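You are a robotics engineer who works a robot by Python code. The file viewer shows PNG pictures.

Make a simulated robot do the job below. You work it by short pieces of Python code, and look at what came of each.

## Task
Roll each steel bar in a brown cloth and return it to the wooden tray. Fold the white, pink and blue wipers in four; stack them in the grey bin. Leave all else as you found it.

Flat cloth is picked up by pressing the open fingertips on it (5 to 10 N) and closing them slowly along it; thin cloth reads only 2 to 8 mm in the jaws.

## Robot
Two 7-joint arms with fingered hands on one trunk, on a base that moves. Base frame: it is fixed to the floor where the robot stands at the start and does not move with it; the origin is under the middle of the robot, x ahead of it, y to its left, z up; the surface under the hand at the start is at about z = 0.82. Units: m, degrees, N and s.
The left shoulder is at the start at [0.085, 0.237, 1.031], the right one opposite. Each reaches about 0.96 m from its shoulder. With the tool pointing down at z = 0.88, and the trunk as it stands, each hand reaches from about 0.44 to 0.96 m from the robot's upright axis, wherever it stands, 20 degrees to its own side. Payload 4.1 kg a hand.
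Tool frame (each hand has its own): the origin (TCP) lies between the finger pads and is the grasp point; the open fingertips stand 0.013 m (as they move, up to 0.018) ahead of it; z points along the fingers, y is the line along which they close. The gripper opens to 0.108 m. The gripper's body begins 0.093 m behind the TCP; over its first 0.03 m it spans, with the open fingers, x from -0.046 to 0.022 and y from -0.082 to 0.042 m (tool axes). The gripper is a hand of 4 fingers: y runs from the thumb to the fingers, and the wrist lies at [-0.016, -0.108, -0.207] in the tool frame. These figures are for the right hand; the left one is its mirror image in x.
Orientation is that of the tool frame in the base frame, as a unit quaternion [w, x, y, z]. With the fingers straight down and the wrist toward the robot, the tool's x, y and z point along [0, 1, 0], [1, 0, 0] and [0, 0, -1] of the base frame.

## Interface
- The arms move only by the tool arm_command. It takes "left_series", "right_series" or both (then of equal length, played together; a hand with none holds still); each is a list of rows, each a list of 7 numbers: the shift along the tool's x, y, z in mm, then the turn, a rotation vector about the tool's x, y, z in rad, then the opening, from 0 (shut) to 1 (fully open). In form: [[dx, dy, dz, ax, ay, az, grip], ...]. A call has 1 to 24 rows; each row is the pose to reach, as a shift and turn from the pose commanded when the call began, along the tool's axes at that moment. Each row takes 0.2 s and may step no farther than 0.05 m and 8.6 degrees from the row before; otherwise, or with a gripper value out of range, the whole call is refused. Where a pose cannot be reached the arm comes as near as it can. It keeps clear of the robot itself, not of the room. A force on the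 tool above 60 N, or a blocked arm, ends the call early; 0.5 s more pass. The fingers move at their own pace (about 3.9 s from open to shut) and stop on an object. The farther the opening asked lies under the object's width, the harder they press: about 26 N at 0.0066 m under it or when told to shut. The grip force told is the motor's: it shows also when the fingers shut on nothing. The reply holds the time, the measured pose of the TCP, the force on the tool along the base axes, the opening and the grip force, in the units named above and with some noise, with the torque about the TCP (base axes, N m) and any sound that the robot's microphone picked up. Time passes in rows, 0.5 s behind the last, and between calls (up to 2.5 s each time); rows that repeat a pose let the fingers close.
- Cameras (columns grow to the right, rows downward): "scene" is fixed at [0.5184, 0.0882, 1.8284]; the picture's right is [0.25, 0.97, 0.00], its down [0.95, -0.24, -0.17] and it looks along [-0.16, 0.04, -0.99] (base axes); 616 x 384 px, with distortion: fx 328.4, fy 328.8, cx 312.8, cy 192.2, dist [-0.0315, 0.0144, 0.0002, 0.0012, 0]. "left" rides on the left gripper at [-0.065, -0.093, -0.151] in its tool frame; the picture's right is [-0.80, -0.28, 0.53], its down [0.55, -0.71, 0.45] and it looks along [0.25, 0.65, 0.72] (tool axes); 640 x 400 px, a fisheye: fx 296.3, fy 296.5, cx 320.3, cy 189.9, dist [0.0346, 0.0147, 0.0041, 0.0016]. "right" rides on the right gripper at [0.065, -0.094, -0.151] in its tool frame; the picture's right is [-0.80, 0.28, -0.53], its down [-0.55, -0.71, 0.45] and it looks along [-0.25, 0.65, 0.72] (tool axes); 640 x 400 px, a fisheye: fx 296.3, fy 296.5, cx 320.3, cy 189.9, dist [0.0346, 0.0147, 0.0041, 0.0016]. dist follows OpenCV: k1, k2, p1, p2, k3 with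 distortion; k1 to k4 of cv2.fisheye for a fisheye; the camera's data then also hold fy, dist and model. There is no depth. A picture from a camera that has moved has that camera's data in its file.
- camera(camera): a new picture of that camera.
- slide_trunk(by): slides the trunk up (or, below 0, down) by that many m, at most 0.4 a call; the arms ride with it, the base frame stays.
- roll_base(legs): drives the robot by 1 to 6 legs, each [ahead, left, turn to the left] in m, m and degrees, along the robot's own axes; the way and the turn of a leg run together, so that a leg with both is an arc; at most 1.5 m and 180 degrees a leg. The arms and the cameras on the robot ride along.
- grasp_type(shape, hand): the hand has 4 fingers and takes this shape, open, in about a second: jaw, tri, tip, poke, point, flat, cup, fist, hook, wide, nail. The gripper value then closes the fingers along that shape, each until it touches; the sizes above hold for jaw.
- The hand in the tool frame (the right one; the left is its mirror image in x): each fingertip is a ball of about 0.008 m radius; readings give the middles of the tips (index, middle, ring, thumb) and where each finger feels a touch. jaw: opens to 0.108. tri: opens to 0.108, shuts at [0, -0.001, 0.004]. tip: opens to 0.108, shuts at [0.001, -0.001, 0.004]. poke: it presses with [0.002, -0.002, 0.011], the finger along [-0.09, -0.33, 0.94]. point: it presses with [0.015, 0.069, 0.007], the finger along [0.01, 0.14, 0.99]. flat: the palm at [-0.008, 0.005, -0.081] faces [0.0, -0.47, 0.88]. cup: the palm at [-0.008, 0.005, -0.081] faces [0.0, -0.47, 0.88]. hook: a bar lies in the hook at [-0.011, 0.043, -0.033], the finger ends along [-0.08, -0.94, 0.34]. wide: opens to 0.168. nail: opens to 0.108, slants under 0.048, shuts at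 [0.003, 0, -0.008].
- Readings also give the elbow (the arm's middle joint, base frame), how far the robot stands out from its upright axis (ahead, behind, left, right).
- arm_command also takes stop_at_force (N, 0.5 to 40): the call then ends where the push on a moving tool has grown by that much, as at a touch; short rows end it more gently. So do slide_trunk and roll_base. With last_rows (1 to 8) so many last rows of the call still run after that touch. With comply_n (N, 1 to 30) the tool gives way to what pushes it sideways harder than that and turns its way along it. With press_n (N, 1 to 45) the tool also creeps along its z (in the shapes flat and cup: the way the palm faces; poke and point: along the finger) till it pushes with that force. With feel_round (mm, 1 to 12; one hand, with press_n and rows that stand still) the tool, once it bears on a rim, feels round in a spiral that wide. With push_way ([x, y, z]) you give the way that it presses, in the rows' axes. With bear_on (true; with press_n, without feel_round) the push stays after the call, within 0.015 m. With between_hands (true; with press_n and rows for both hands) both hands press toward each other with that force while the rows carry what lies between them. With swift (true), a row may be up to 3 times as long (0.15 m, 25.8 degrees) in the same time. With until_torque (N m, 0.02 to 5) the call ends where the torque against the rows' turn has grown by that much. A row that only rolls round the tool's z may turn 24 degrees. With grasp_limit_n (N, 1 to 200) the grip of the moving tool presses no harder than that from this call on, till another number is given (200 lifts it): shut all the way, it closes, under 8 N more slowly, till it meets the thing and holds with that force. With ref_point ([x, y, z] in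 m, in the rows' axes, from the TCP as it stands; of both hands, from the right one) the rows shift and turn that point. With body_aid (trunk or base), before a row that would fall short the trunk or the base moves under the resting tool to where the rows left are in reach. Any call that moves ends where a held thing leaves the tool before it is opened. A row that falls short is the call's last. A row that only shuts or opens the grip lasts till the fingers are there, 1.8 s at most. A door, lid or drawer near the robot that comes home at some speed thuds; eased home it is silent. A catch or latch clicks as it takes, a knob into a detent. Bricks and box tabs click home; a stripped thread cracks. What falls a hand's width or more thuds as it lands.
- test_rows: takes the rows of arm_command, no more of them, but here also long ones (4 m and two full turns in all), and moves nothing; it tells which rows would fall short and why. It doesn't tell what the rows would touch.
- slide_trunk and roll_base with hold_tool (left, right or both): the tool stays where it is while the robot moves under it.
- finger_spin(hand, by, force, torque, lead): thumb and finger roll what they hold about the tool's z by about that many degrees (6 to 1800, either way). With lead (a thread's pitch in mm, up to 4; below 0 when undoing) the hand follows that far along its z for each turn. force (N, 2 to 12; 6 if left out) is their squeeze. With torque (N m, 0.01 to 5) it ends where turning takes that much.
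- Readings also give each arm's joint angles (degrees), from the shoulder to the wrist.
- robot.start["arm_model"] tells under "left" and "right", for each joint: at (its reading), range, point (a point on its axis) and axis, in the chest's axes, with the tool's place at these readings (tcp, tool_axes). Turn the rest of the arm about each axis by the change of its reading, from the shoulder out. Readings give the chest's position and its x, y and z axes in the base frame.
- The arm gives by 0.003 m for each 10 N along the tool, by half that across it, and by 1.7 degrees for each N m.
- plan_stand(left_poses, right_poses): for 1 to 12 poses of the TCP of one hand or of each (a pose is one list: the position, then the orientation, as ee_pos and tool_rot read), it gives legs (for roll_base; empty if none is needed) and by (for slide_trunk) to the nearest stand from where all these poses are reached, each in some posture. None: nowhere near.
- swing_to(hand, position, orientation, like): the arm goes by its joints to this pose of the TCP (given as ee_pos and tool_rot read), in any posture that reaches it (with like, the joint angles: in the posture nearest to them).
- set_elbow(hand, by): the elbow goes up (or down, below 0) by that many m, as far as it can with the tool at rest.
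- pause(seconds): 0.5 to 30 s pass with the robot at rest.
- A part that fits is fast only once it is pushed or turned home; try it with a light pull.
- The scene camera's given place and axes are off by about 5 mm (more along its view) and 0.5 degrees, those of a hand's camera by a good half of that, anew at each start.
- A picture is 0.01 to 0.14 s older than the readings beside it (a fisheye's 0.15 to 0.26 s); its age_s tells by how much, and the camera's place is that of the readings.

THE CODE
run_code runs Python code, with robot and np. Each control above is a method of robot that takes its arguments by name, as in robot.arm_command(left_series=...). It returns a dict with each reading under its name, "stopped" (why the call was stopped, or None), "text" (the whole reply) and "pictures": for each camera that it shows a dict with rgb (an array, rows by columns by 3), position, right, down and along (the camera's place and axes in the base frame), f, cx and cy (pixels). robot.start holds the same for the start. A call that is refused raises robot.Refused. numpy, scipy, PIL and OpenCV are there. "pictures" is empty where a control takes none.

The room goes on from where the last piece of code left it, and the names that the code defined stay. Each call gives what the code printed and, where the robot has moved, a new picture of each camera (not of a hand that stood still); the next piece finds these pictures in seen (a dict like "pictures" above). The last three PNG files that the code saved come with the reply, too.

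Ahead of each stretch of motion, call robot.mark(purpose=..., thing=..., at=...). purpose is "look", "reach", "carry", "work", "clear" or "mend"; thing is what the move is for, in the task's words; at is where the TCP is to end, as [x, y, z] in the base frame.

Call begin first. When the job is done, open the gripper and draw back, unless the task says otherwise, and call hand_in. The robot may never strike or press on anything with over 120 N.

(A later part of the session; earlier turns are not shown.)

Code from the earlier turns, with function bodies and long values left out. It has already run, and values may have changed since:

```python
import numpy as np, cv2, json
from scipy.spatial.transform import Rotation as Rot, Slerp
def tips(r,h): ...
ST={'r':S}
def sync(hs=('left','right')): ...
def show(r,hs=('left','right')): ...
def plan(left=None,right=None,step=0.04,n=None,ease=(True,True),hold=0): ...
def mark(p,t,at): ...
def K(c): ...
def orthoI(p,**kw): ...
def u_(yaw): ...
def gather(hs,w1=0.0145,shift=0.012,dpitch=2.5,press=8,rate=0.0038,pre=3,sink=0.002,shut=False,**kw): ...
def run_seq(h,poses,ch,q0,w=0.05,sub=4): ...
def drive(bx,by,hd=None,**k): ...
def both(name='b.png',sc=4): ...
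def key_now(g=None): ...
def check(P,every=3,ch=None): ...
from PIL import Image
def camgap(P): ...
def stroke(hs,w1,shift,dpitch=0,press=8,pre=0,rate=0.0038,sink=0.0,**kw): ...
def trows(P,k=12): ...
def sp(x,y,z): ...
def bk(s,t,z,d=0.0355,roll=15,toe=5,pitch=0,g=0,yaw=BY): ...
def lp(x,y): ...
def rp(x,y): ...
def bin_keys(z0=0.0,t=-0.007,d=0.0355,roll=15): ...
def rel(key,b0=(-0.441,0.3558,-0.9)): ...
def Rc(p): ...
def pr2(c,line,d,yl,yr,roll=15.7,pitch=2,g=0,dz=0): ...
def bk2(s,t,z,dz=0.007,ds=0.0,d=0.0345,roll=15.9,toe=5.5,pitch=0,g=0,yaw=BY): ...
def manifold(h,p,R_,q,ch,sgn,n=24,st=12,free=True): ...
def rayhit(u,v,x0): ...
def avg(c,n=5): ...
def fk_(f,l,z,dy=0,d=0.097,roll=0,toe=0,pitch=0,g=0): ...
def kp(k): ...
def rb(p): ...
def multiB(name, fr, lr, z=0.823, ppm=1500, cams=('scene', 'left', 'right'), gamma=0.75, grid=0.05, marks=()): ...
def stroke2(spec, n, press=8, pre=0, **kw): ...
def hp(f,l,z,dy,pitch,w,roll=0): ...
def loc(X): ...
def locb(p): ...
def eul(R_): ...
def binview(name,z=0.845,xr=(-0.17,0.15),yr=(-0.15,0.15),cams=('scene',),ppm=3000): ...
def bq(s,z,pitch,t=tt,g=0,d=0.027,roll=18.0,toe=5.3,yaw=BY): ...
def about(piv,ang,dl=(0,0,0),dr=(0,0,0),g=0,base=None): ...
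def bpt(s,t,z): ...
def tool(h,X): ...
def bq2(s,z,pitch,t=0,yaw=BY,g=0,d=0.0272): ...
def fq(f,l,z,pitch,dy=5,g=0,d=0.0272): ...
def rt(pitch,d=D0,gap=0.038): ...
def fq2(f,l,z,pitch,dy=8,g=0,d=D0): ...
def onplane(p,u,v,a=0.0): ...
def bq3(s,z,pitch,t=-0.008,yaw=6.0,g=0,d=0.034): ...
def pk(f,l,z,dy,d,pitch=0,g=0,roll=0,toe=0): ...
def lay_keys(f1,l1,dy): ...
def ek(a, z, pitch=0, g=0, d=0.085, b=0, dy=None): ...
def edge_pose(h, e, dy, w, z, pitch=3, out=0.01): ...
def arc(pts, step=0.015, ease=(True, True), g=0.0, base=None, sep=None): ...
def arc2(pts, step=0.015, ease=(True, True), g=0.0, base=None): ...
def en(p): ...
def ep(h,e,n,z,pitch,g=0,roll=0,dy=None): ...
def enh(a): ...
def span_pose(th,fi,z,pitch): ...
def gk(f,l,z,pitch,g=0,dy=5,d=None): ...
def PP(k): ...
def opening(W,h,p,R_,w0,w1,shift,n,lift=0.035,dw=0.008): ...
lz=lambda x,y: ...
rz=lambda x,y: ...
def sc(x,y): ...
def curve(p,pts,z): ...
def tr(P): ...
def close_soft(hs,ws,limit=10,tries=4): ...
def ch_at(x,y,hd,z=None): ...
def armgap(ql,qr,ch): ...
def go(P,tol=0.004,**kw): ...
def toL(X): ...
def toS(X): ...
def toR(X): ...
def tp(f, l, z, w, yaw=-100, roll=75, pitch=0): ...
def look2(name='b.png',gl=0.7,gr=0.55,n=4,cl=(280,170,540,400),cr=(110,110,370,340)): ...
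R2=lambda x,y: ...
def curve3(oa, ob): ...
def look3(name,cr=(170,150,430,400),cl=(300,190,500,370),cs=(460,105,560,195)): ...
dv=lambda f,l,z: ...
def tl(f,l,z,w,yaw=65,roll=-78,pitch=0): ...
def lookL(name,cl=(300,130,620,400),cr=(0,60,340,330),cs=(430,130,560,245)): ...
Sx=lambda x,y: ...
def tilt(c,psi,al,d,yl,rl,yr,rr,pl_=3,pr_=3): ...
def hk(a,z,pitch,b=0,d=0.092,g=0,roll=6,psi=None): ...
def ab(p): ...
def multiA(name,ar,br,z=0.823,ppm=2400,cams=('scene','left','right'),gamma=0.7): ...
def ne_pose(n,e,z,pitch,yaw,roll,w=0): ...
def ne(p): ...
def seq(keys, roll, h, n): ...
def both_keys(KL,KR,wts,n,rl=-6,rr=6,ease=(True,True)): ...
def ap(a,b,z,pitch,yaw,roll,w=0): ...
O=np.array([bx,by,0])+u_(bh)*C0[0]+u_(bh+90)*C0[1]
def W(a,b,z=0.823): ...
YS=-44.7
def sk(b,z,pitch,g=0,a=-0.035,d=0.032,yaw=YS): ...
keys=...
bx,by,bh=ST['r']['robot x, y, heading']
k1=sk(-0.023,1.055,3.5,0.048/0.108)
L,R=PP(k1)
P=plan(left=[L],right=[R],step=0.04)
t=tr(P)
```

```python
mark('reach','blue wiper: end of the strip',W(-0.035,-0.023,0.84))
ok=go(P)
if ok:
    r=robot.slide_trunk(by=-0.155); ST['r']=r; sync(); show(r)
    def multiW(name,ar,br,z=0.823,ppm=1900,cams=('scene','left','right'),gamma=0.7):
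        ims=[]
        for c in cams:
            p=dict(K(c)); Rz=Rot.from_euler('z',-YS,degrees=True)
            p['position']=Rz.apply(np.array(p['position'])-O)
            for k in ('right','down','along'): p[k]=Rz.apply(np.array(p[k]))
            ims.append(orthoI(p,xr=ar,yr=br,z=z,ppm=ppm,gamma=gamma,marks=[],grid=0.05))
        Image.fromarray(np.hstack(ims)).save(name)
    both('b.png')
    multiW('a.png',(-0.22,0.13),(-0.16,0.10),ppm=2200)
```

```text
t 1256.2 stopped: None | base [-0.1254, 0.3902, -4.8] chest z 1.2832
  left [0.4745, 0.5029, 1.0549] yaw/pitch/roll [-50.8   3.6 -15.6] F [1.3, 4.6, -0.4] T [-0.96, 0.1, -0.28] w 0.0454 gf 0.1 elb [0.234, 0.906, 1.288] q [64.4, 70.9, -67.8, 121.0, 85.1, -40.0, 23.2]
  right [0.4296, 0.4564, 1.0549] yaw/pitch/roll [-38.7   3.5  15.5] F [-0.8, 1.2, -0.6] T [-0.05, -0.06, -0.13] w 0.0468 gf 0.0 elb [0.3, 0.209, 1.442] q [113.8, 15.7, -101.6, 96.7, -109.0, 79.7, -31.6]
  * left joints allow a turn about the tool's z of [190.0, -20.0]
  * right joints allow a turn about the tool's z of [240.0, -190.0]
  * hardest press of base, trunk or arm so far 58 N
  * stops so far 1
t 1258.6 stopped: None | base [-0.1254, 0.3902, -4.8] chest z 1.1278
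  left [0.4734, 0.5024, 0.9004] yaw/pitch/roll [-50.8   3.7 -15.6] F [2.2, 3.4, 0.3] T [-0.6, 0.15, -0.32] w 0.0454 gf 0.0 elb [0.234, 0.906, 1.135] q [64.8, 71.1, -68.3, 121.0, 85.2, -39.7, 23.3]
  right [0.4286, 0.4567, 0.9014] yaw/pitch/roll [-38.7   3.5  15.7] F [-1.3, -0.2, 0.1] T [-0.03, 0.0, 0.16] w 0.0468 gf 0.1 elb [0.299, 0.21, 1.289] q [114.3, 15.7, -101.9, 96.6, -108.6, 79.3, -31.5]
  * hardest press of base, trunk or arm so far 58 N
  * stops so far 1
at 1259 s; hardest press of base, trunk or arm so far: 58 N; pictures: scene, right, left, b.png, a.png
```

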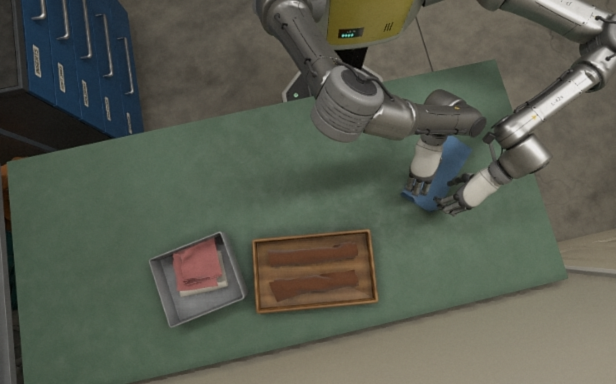

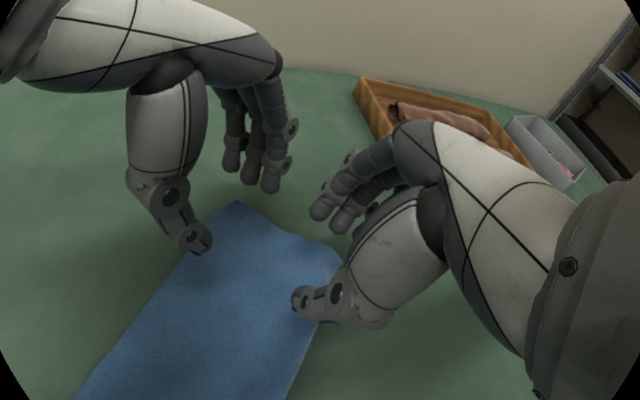

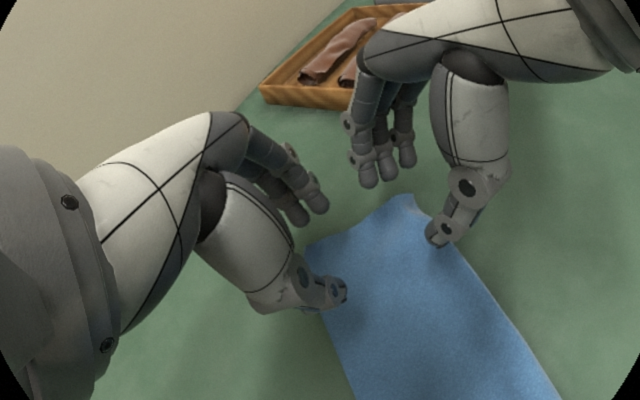

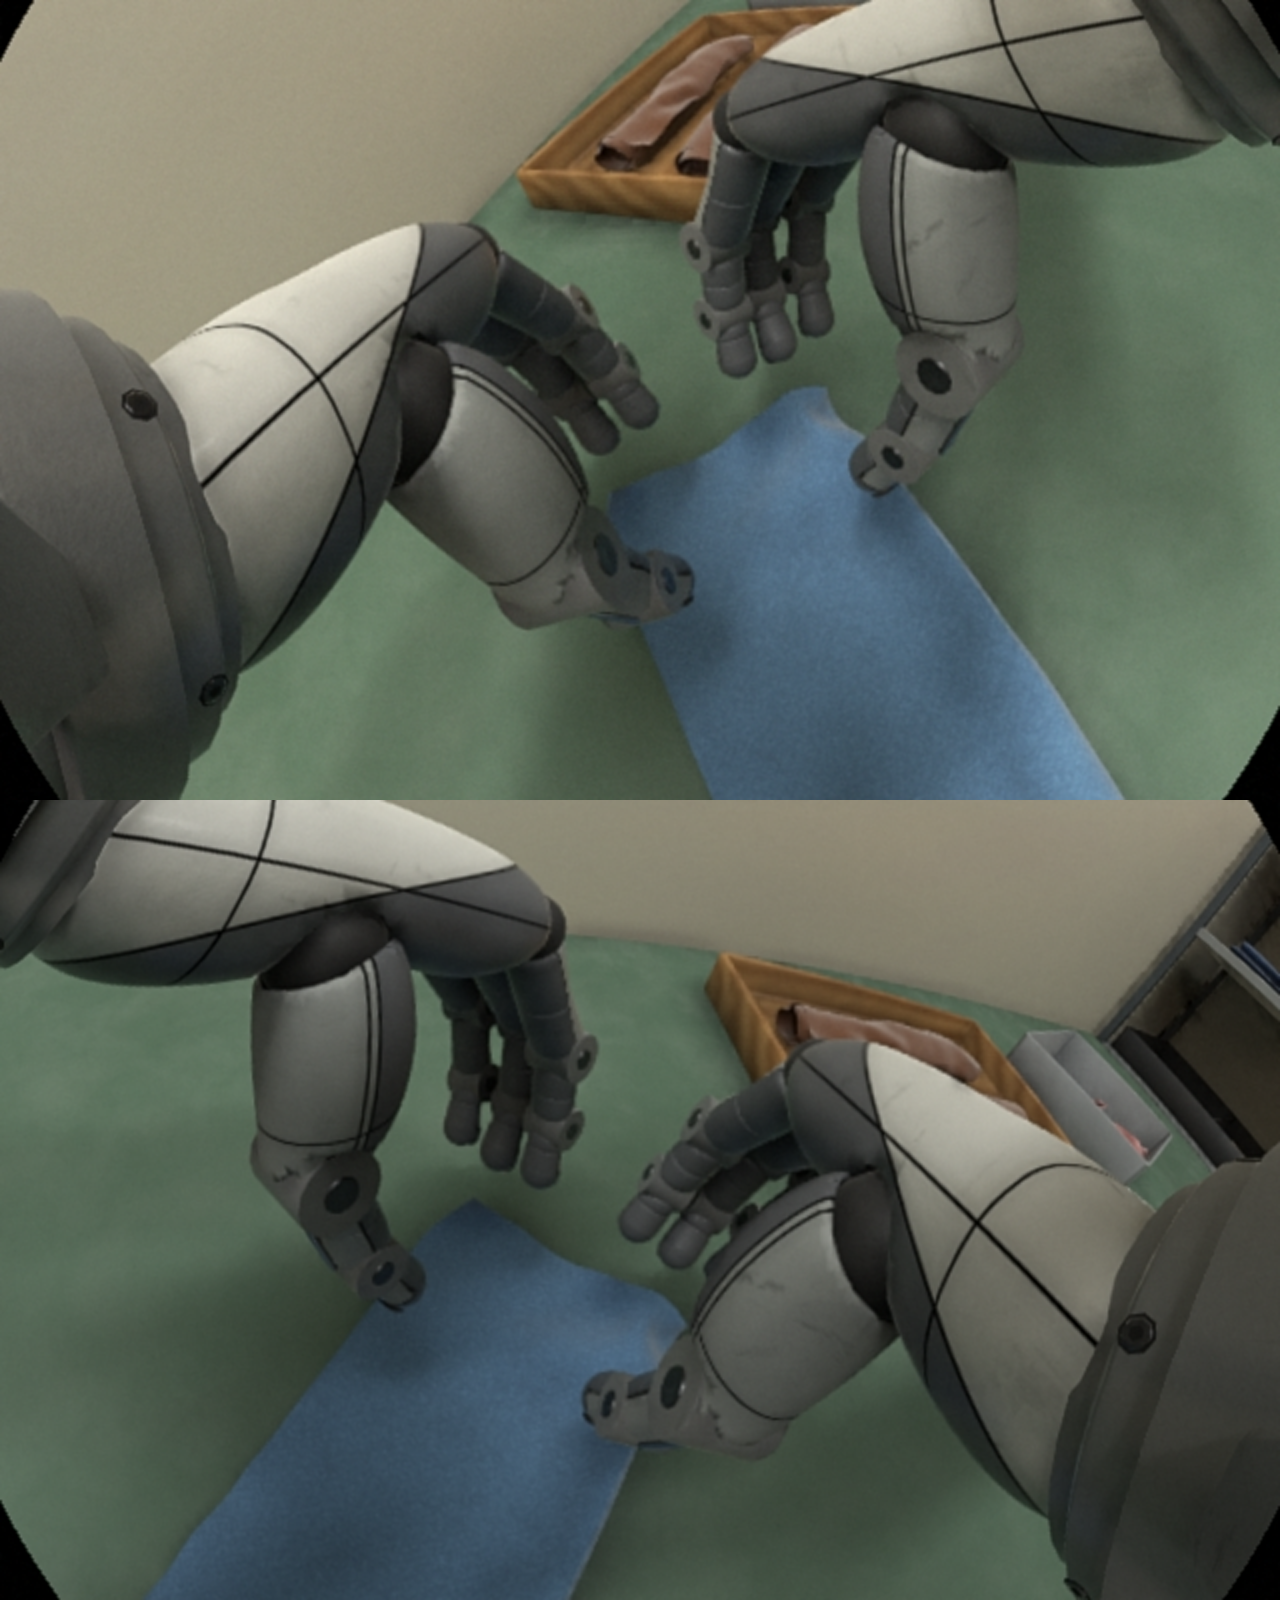

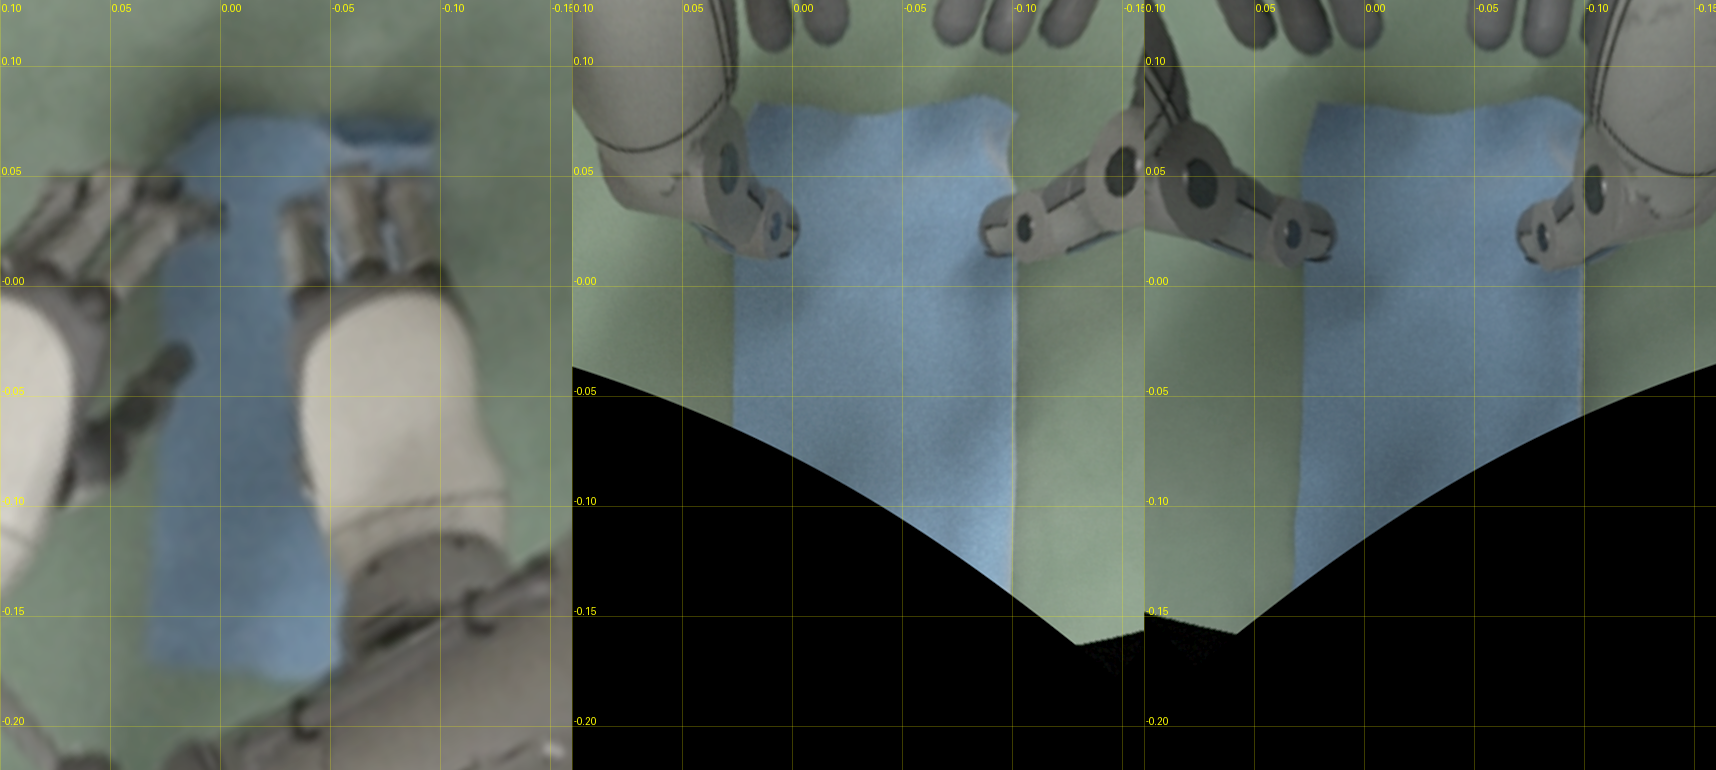

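```python
k2=sk(-0.023,0.8395,3.5,0.048/0.108,a=-0.0365,d=0.030)
L,R=PP(k2)
P=plan(left=[L],right=[R],step=0.025)
t=tr(P); print(len(P['left']),t,camgap(P))
def xy_(p):
    v=np.array(p)-O; return np.round([v@u_(YS),v@u_(YS+90),p[2]],4)
if t.startswith('every'):
    ok=go(P)
    for h in ('left','right'): print(h,[xy_(t_).tolist() for t_ in tips(ST['r'],h)])
    both('b.png')
    multiW('a.png',(-0.12,0.13),(-0.16,0.10),ppm=2200)
```

```text
3 every row is in reach
left fingertips at the last pose, as now bent (base frame): [[0.484, 0.47, 0.839], [0.499, 0.481, 0.834], [0.513, 0.491, 0.833], [0.453, 0.525, 0.834]]
right fingertips at the last pose, as now bent (base frame): [[0.46, 0.445, 0.839], [0.449, 0.431, 0.834], [0.438, 0.416, 0.832], [0.404, 0.475, 0.833]] 0.03822271035505952
t 1259.7 stopped: None | base [-0.1254, 0.3902, -4.8] chest z 1.1278
  left [0.4721, 0.4992, 0.8392] yaw/pitch/roll [-51.4   3.5 -15.8] F [1.7, 2.7, -0.6] T [-0.57, 0.0, -0.11] w 0.0454 gf 0.1 elb [0.238, 0.9, 1.099] q [59.5, 67.5, -70.6, 118.5, 79.1, -36.2, 22.4]
  right [0.4295, 0.4572, 0.8376] yaw/pitch/roll [-38.2   3.4  15.5] F [0.0, 1.7, 0.2] T [0.11, -0.04, -0.05] w 0.0468 gf 0.1 elb [0.31, 0.225, 1.245] q [109.0, 11.3, -105.4, 94.3, -113.7, 77.6, -28.0]
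  * left joints allow a turn about the tool's z of [190.0, -20.0]
  * right joints allow a turn about the tool's z of [230.0, -190.0]
  * hardest press of base, trunk or arm so far 58 N
  * stops so far 1
left [[0.0539, -0.0189, 0.8401], [0.0561, -0.0013, 0.8345], [0.0578, 0.0167, 0.834], [-0.0072, -0.0012, 0.8341]]
right [[0.0529, -0.0535, 0.8384], [0.0548, -0.071, 0.8329], [0.0578, -0.0896, 0.8321], [-0.0087, -0.0715, 0.8322]]
at 1260 s; hardest press of base, trunk or arm so far: 58 N; pictures: scene, right, left, b.png, a.png
```

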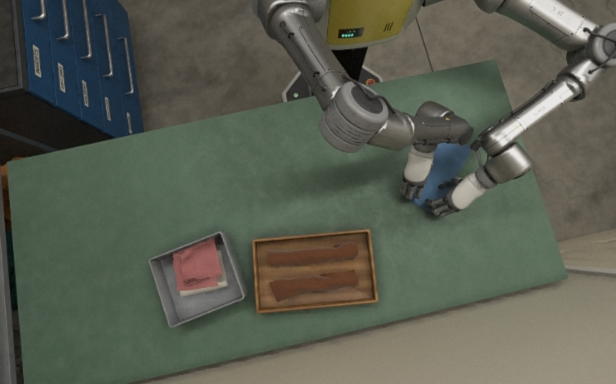

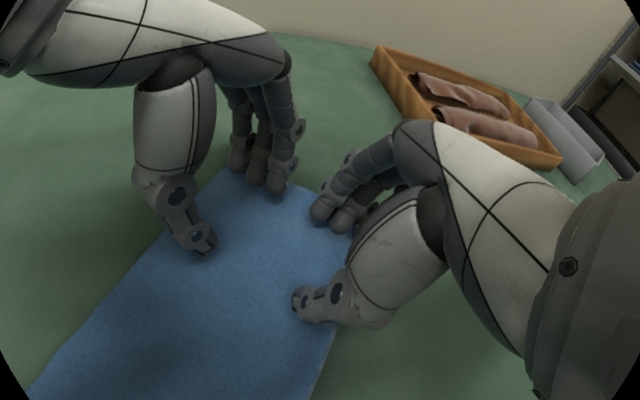

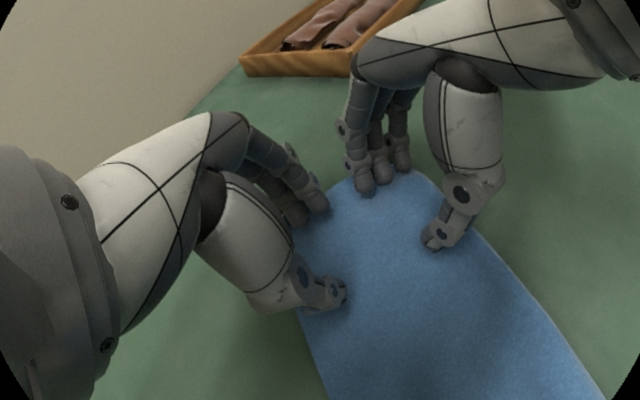

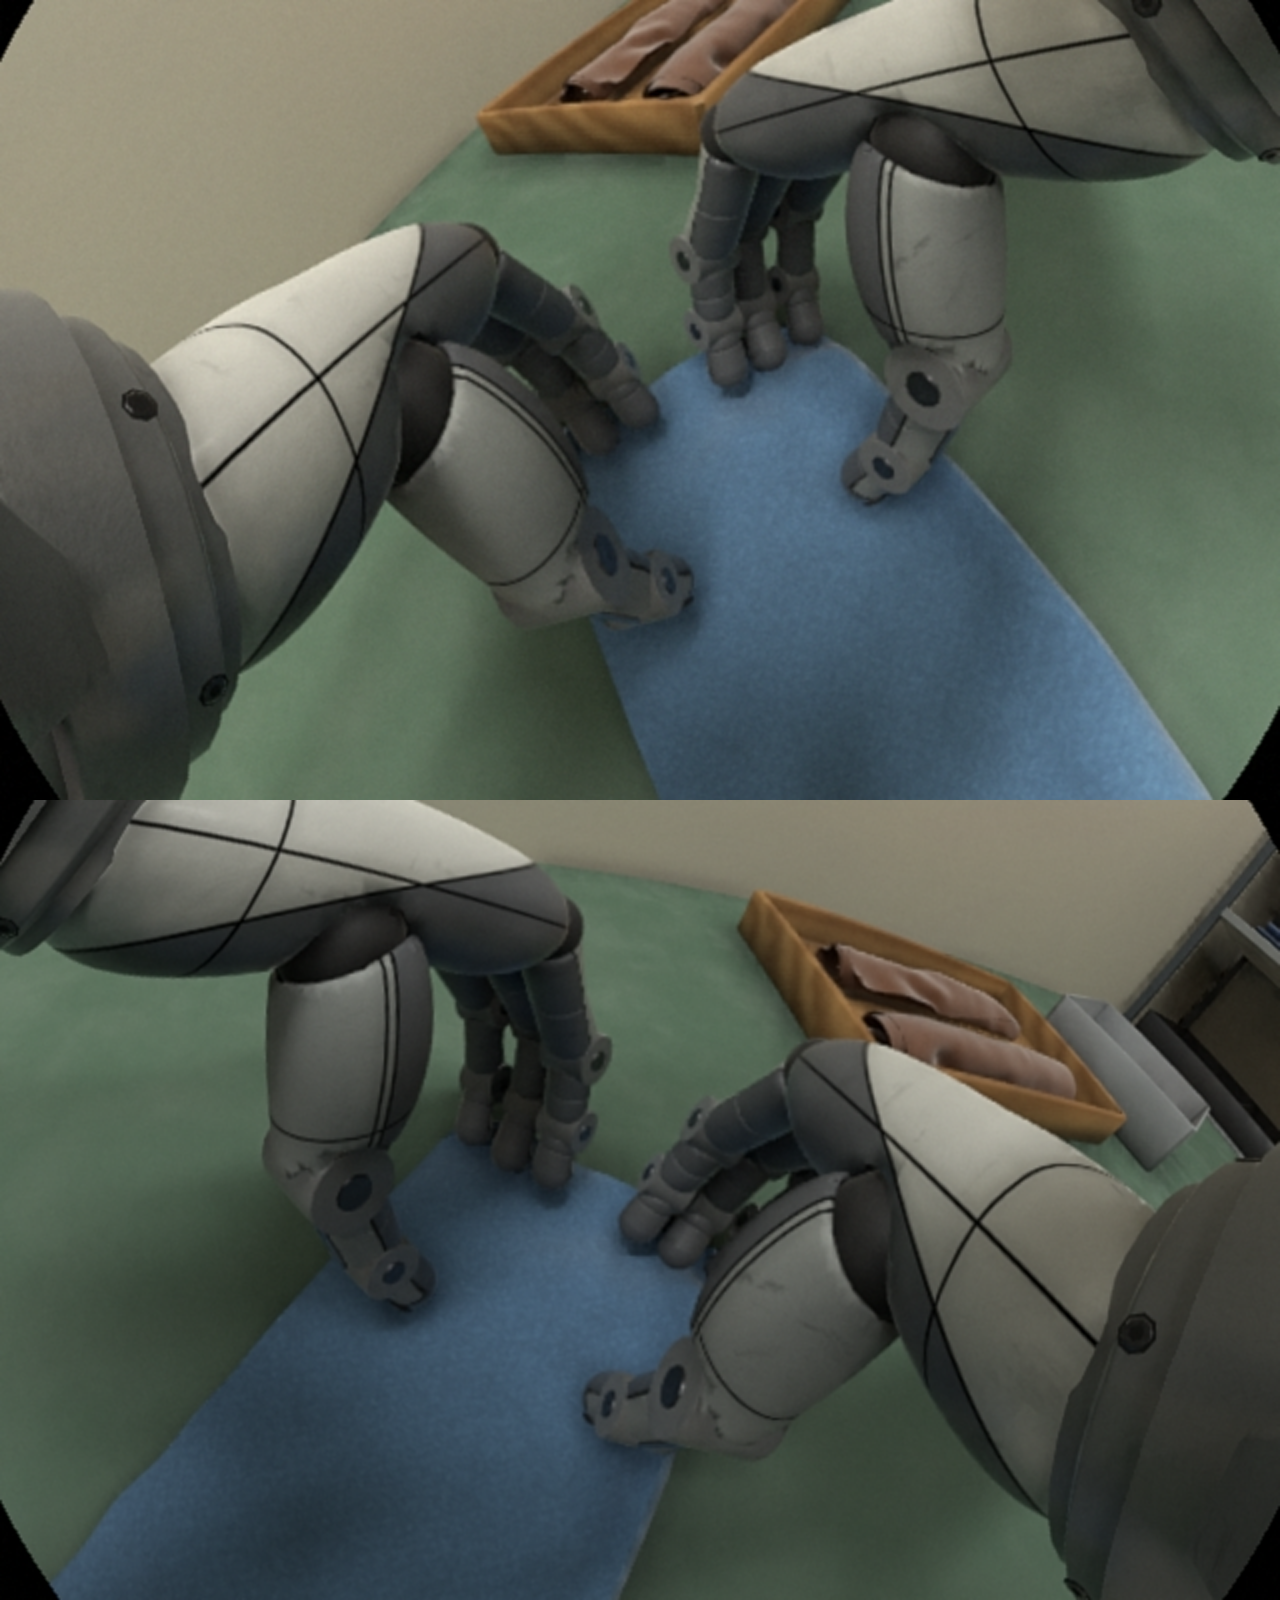

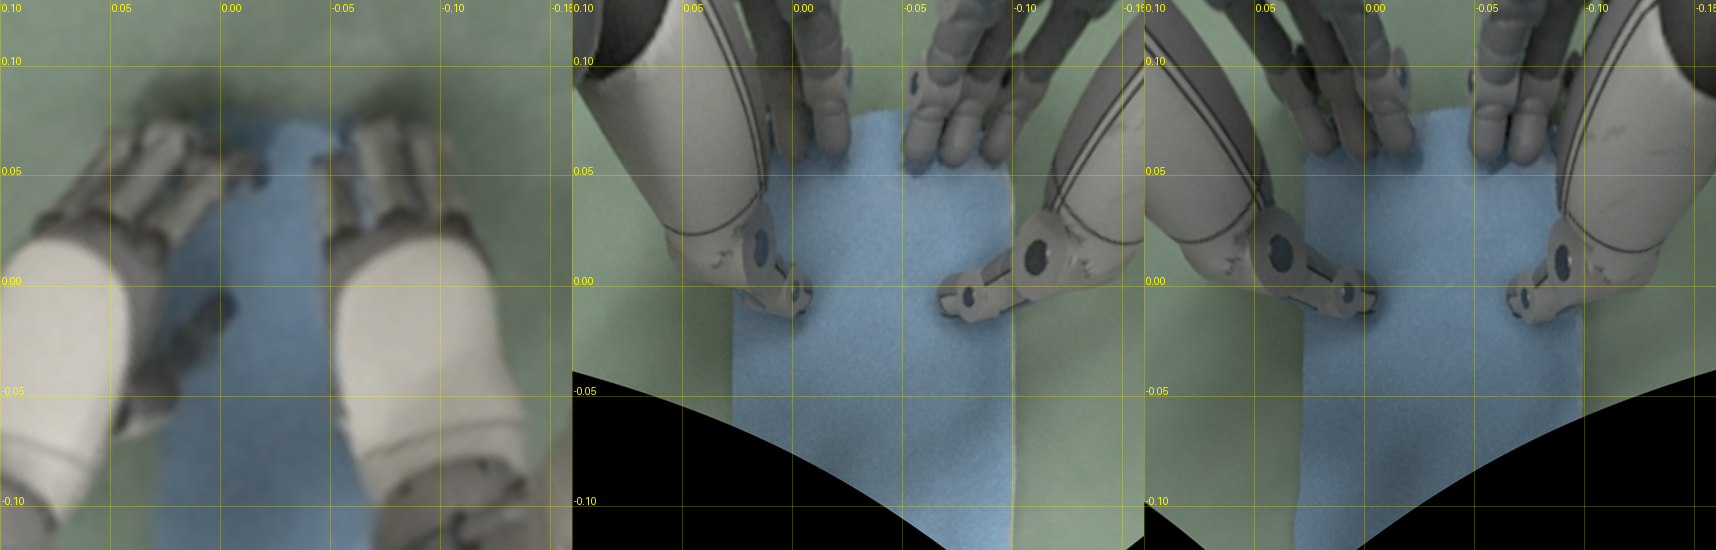

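```python
mark('work','blue wiper: pinch the end of the strip',W(-0.0365,-0.008,0.835))
r=stroke2({h:(0.048,0.018,-0.014,0.5,0.001) for h in ('left','right')},9,press=8,pre=4,grasp_limit_n=14)
for h in ('left','right'): print(h,[xy_(t_).tolist() for t_ in tips(ST['r'],h)])
both('b.png')
multiW('a.png',(-0.12,0.13),(-0.16,0.10),ppm=2200)
```

```text
t 1263.0 stopped: None | base [-0.1254, 0.3902, -4.8] chest z 1.1278
  left [0.4621, 0.5081, 0.8356] yaw/pitch/roll [-51.6   4.2 -15.3] F [3.2, 1.5, 8.6] T [-0.32, 0.01, -0.21] w 0.0182 gf 8.6 elb [0.227, 0.909, 1.098] q [57.8, 69.2, -70.4, 120.2, 77.6, -35.0, 22.4]
  right [0.4206, 0.4659, 0.8352] yaw/pitch/roll [-38.    4.4  15.8] F [1.5, 0.1, 6.5] T [-0.36, 0.01, -0.09] w 0.0194 gf 11.9 elb [0.308, 0.238, 1.241] q [109.2, 9.3, -105.3, 94.0, -114.0, 79.0, -26.4]
  * left joints allow a turn about the tool's z of [190.0, -20.0]
  * right joints allow a turn about the tool's z of [230.0, -190.0]
  * hardest press of base, trunk or arm so far 58 N
  * stops so far 1
left [[0.578, 0.152, 0.837], [0.593, 0.162, 0.832], [0.605, 0.173, 0.829], [0.572, 0.168, 0.837]]
right [[0.553, 0.121, 0.837], [0.546, 0.105, 0.832], [0.546, 0.083, 0.831], [0.536, 0.125, 0.836]]
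left [[0.0216, -0.0165, 0.8365], [0.0266, 0.0003, 0.8316], [0.0288, 0.0171, 0.8295], [0.0071, -0.008, 0.8366]]
right [[0.022, -0.0564, 0.8372], [0.027, -0.0731, 0.832], [0.0411, -0.0899, 0.8309], [0.0066, -0.0647, 0.8357]]
at 1264 s; hardest press of base, trunk or arm so far: 58 N; pictures: scene, right, left, b.png, a.png
```

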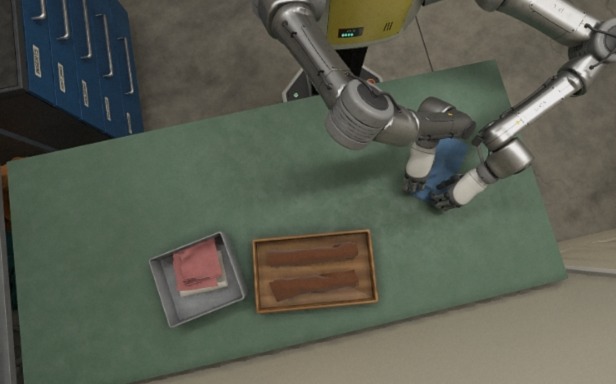

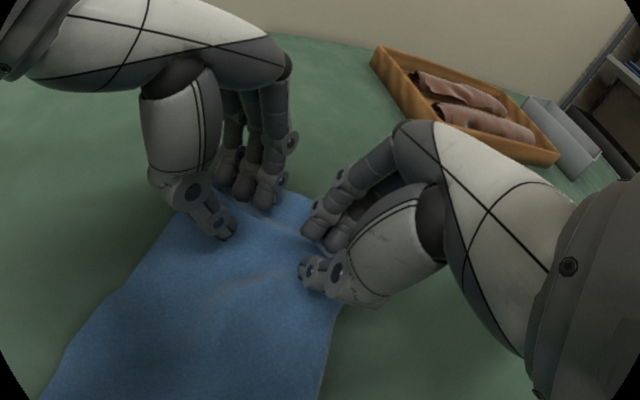

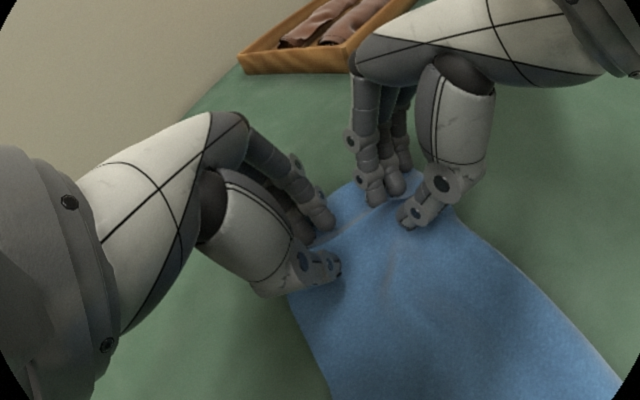

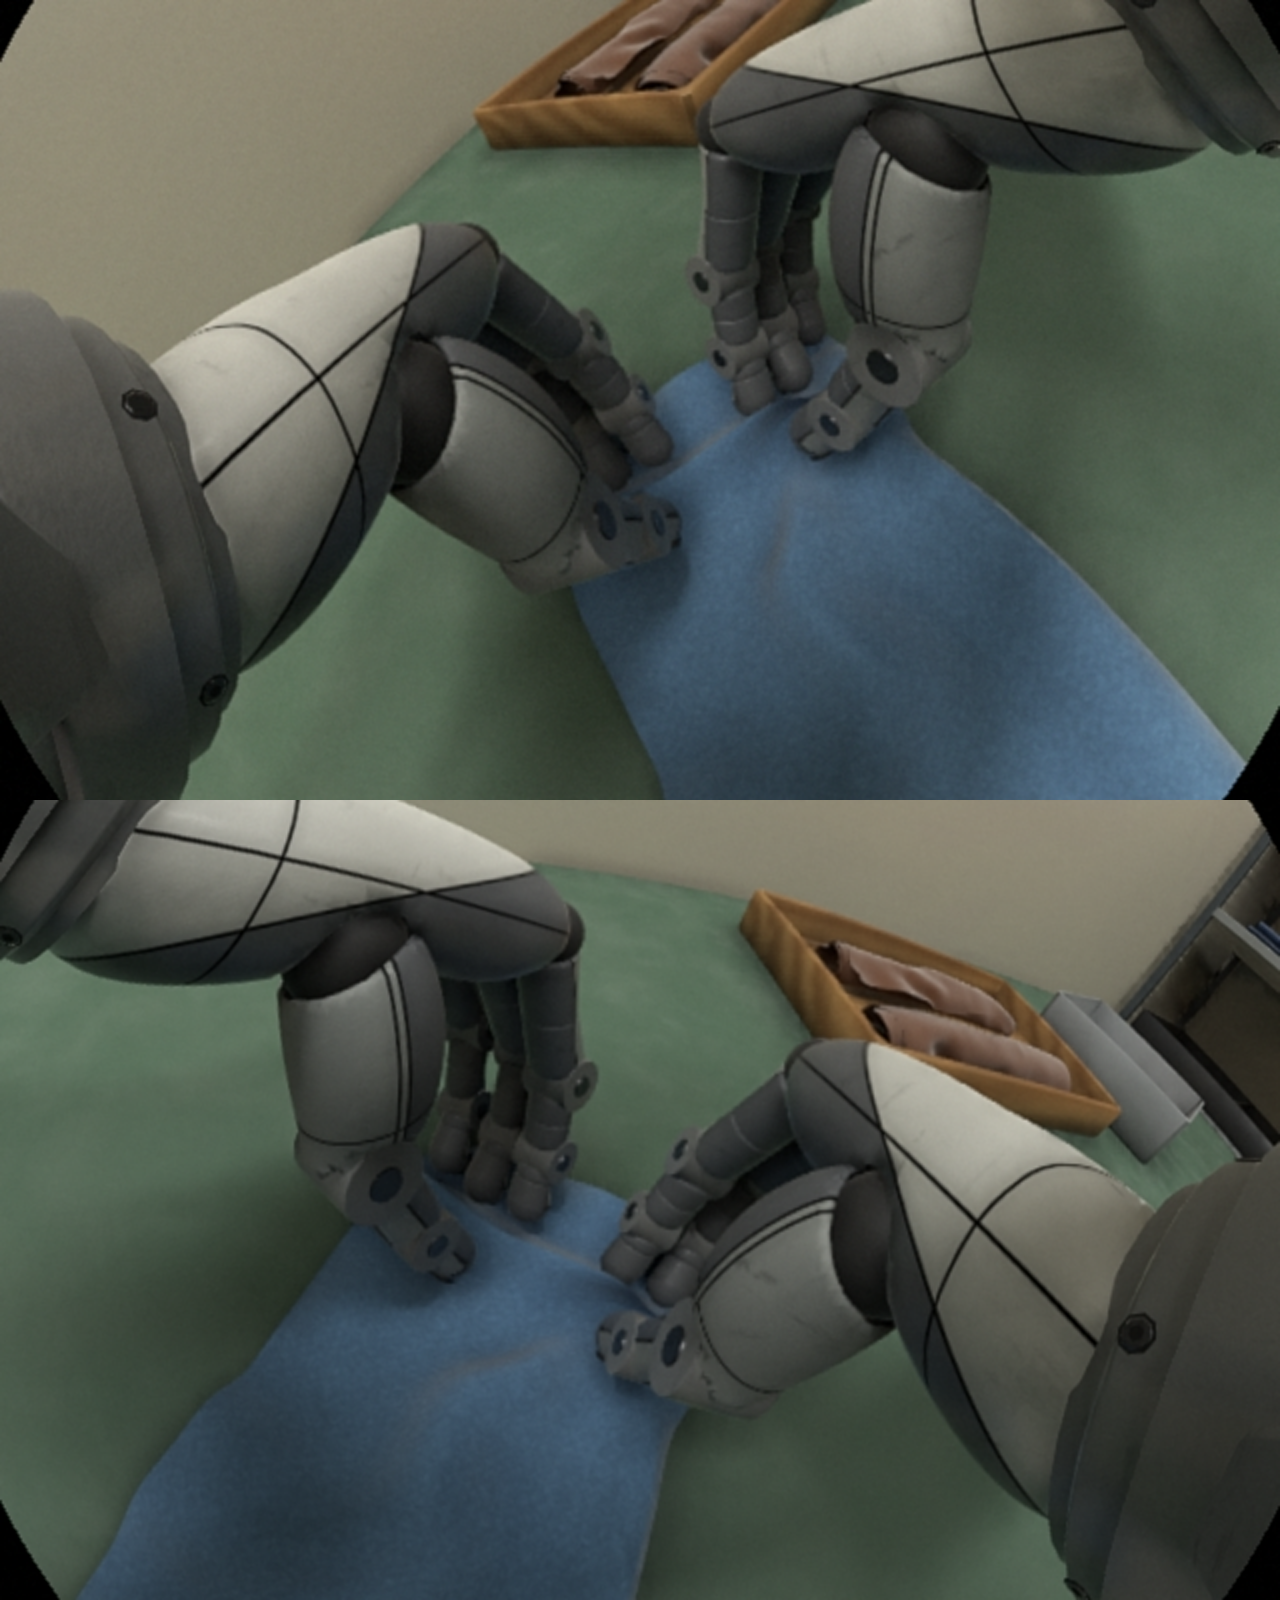

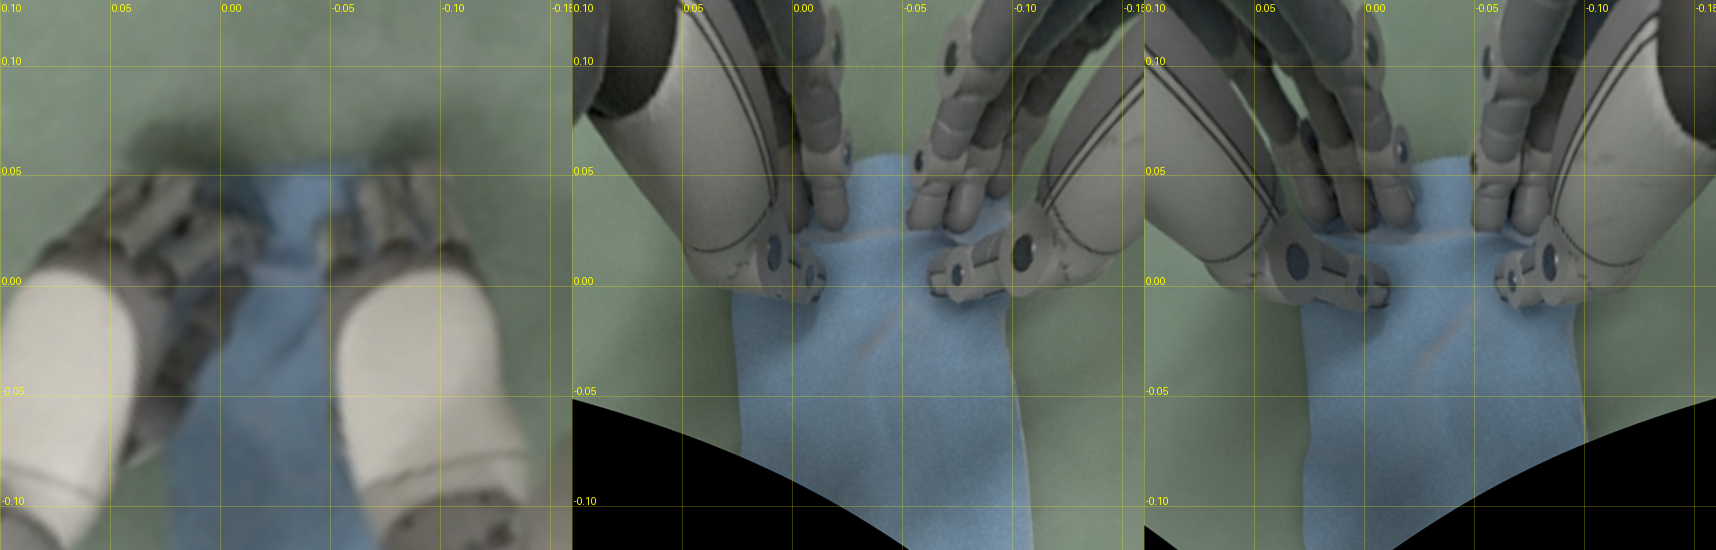

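```python
r0=ST['r']
for h in ('left','right'): print(h,r0[h+'_fingertips'],r0[h+'_gripper_width'],r0[h+'_gripper_force'])
rc=robot.camera(camera='scene')
print(rc['text'][:1500])
```

```text
left [[-0.008, 0.0121, 0.0021], [0.0099, 0.015, 0.0025], [0.0268, 0.0153, 0.0001], [-0.0016, -0.0032, -0.0008]] 0.0182 8.6
right [[0.0087, 0.0124, 0.0013], [-0.0093, 0.0153, 0.0019], [-0.0272, 0.0277, -0.0011], [0.002, -0.0038, -0.0002]] 0.0194 11.9
taken
at 1264 s; hardest press of base, trunk or arm so far: 58 N; pictures: none, as the robot has not moved
```

```python
r=gather(['left','right'],w1=0.0145,shift=-0.003,dpitch=0.5,press=8,pre=0,sink=0.001,shut=True,grasp_limit_n=14)
both('b.png')
multiW('a.png',(-0.12,0.13),(-0.16,0.10),ppm=2200)
```

```text
t 1265.8 stopped: None | base [-0.1254, 0.3902, -4.8] chest z 1.1279
  left [0.4604, 0.5108, 0.8362] yaw/pitch/roll [-51.5   4.7 -15.8] F [3.2, 1.5, 8.7] T [-0.33, 0.29, -0.44] w 0.0058 gf 13.7 elb [0.224, 0.912, 1.098] q [57.2, 69.8, -70.1, 120.6, 77.7, -34.2, 22.2]
  right [0.4185, 0.4676, 0.8357] yaw/pitch/roll [-38.    4.9  15.7] F [2.6, 0.6, 9.1] T [-0.28, -0.18, -0.06] w 0.0 gf 14.2 elb [0.308, 0.241, 1.241] q [109.3, 8.8, -105.2, 94.0, -113.9, 79.6, -26.1]
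  * left_mean force [3.18, 1.49, 8.21]
  * right_mean force [2.72, 0.64, 9.15]
  * left joints allow a turn about the tool's z of [190.0, -20.0]
  * right joints allow a turn about the tool's z of [230.0, -190.0]
  * hardest press of base, trunk or arm so far 58 N
  * stops so far 1
left [[-0.0098, 0.0092, 0.004], [0.0103, 0.0113, 0.0035], [0.0273, 0.0098, -0.0012], [-0.0023, -0.005, 0.0005]] tips z [0.8358 0.8309 0.8307 0.8359]
right [[0.0096, 0.0064, 0.006], [-0.0096, 0.0087, 0.0031], [-0.0272, 0.0233, 0.0004], [0.0011, -0.0055, 0.0044]] tips z [0.8331 0.8308 0.8299 0.8313]
at 1266 s; hardest press of base, trunk or arm so far: 58 N; pictures: scene, right, left, b.png, a.png
```

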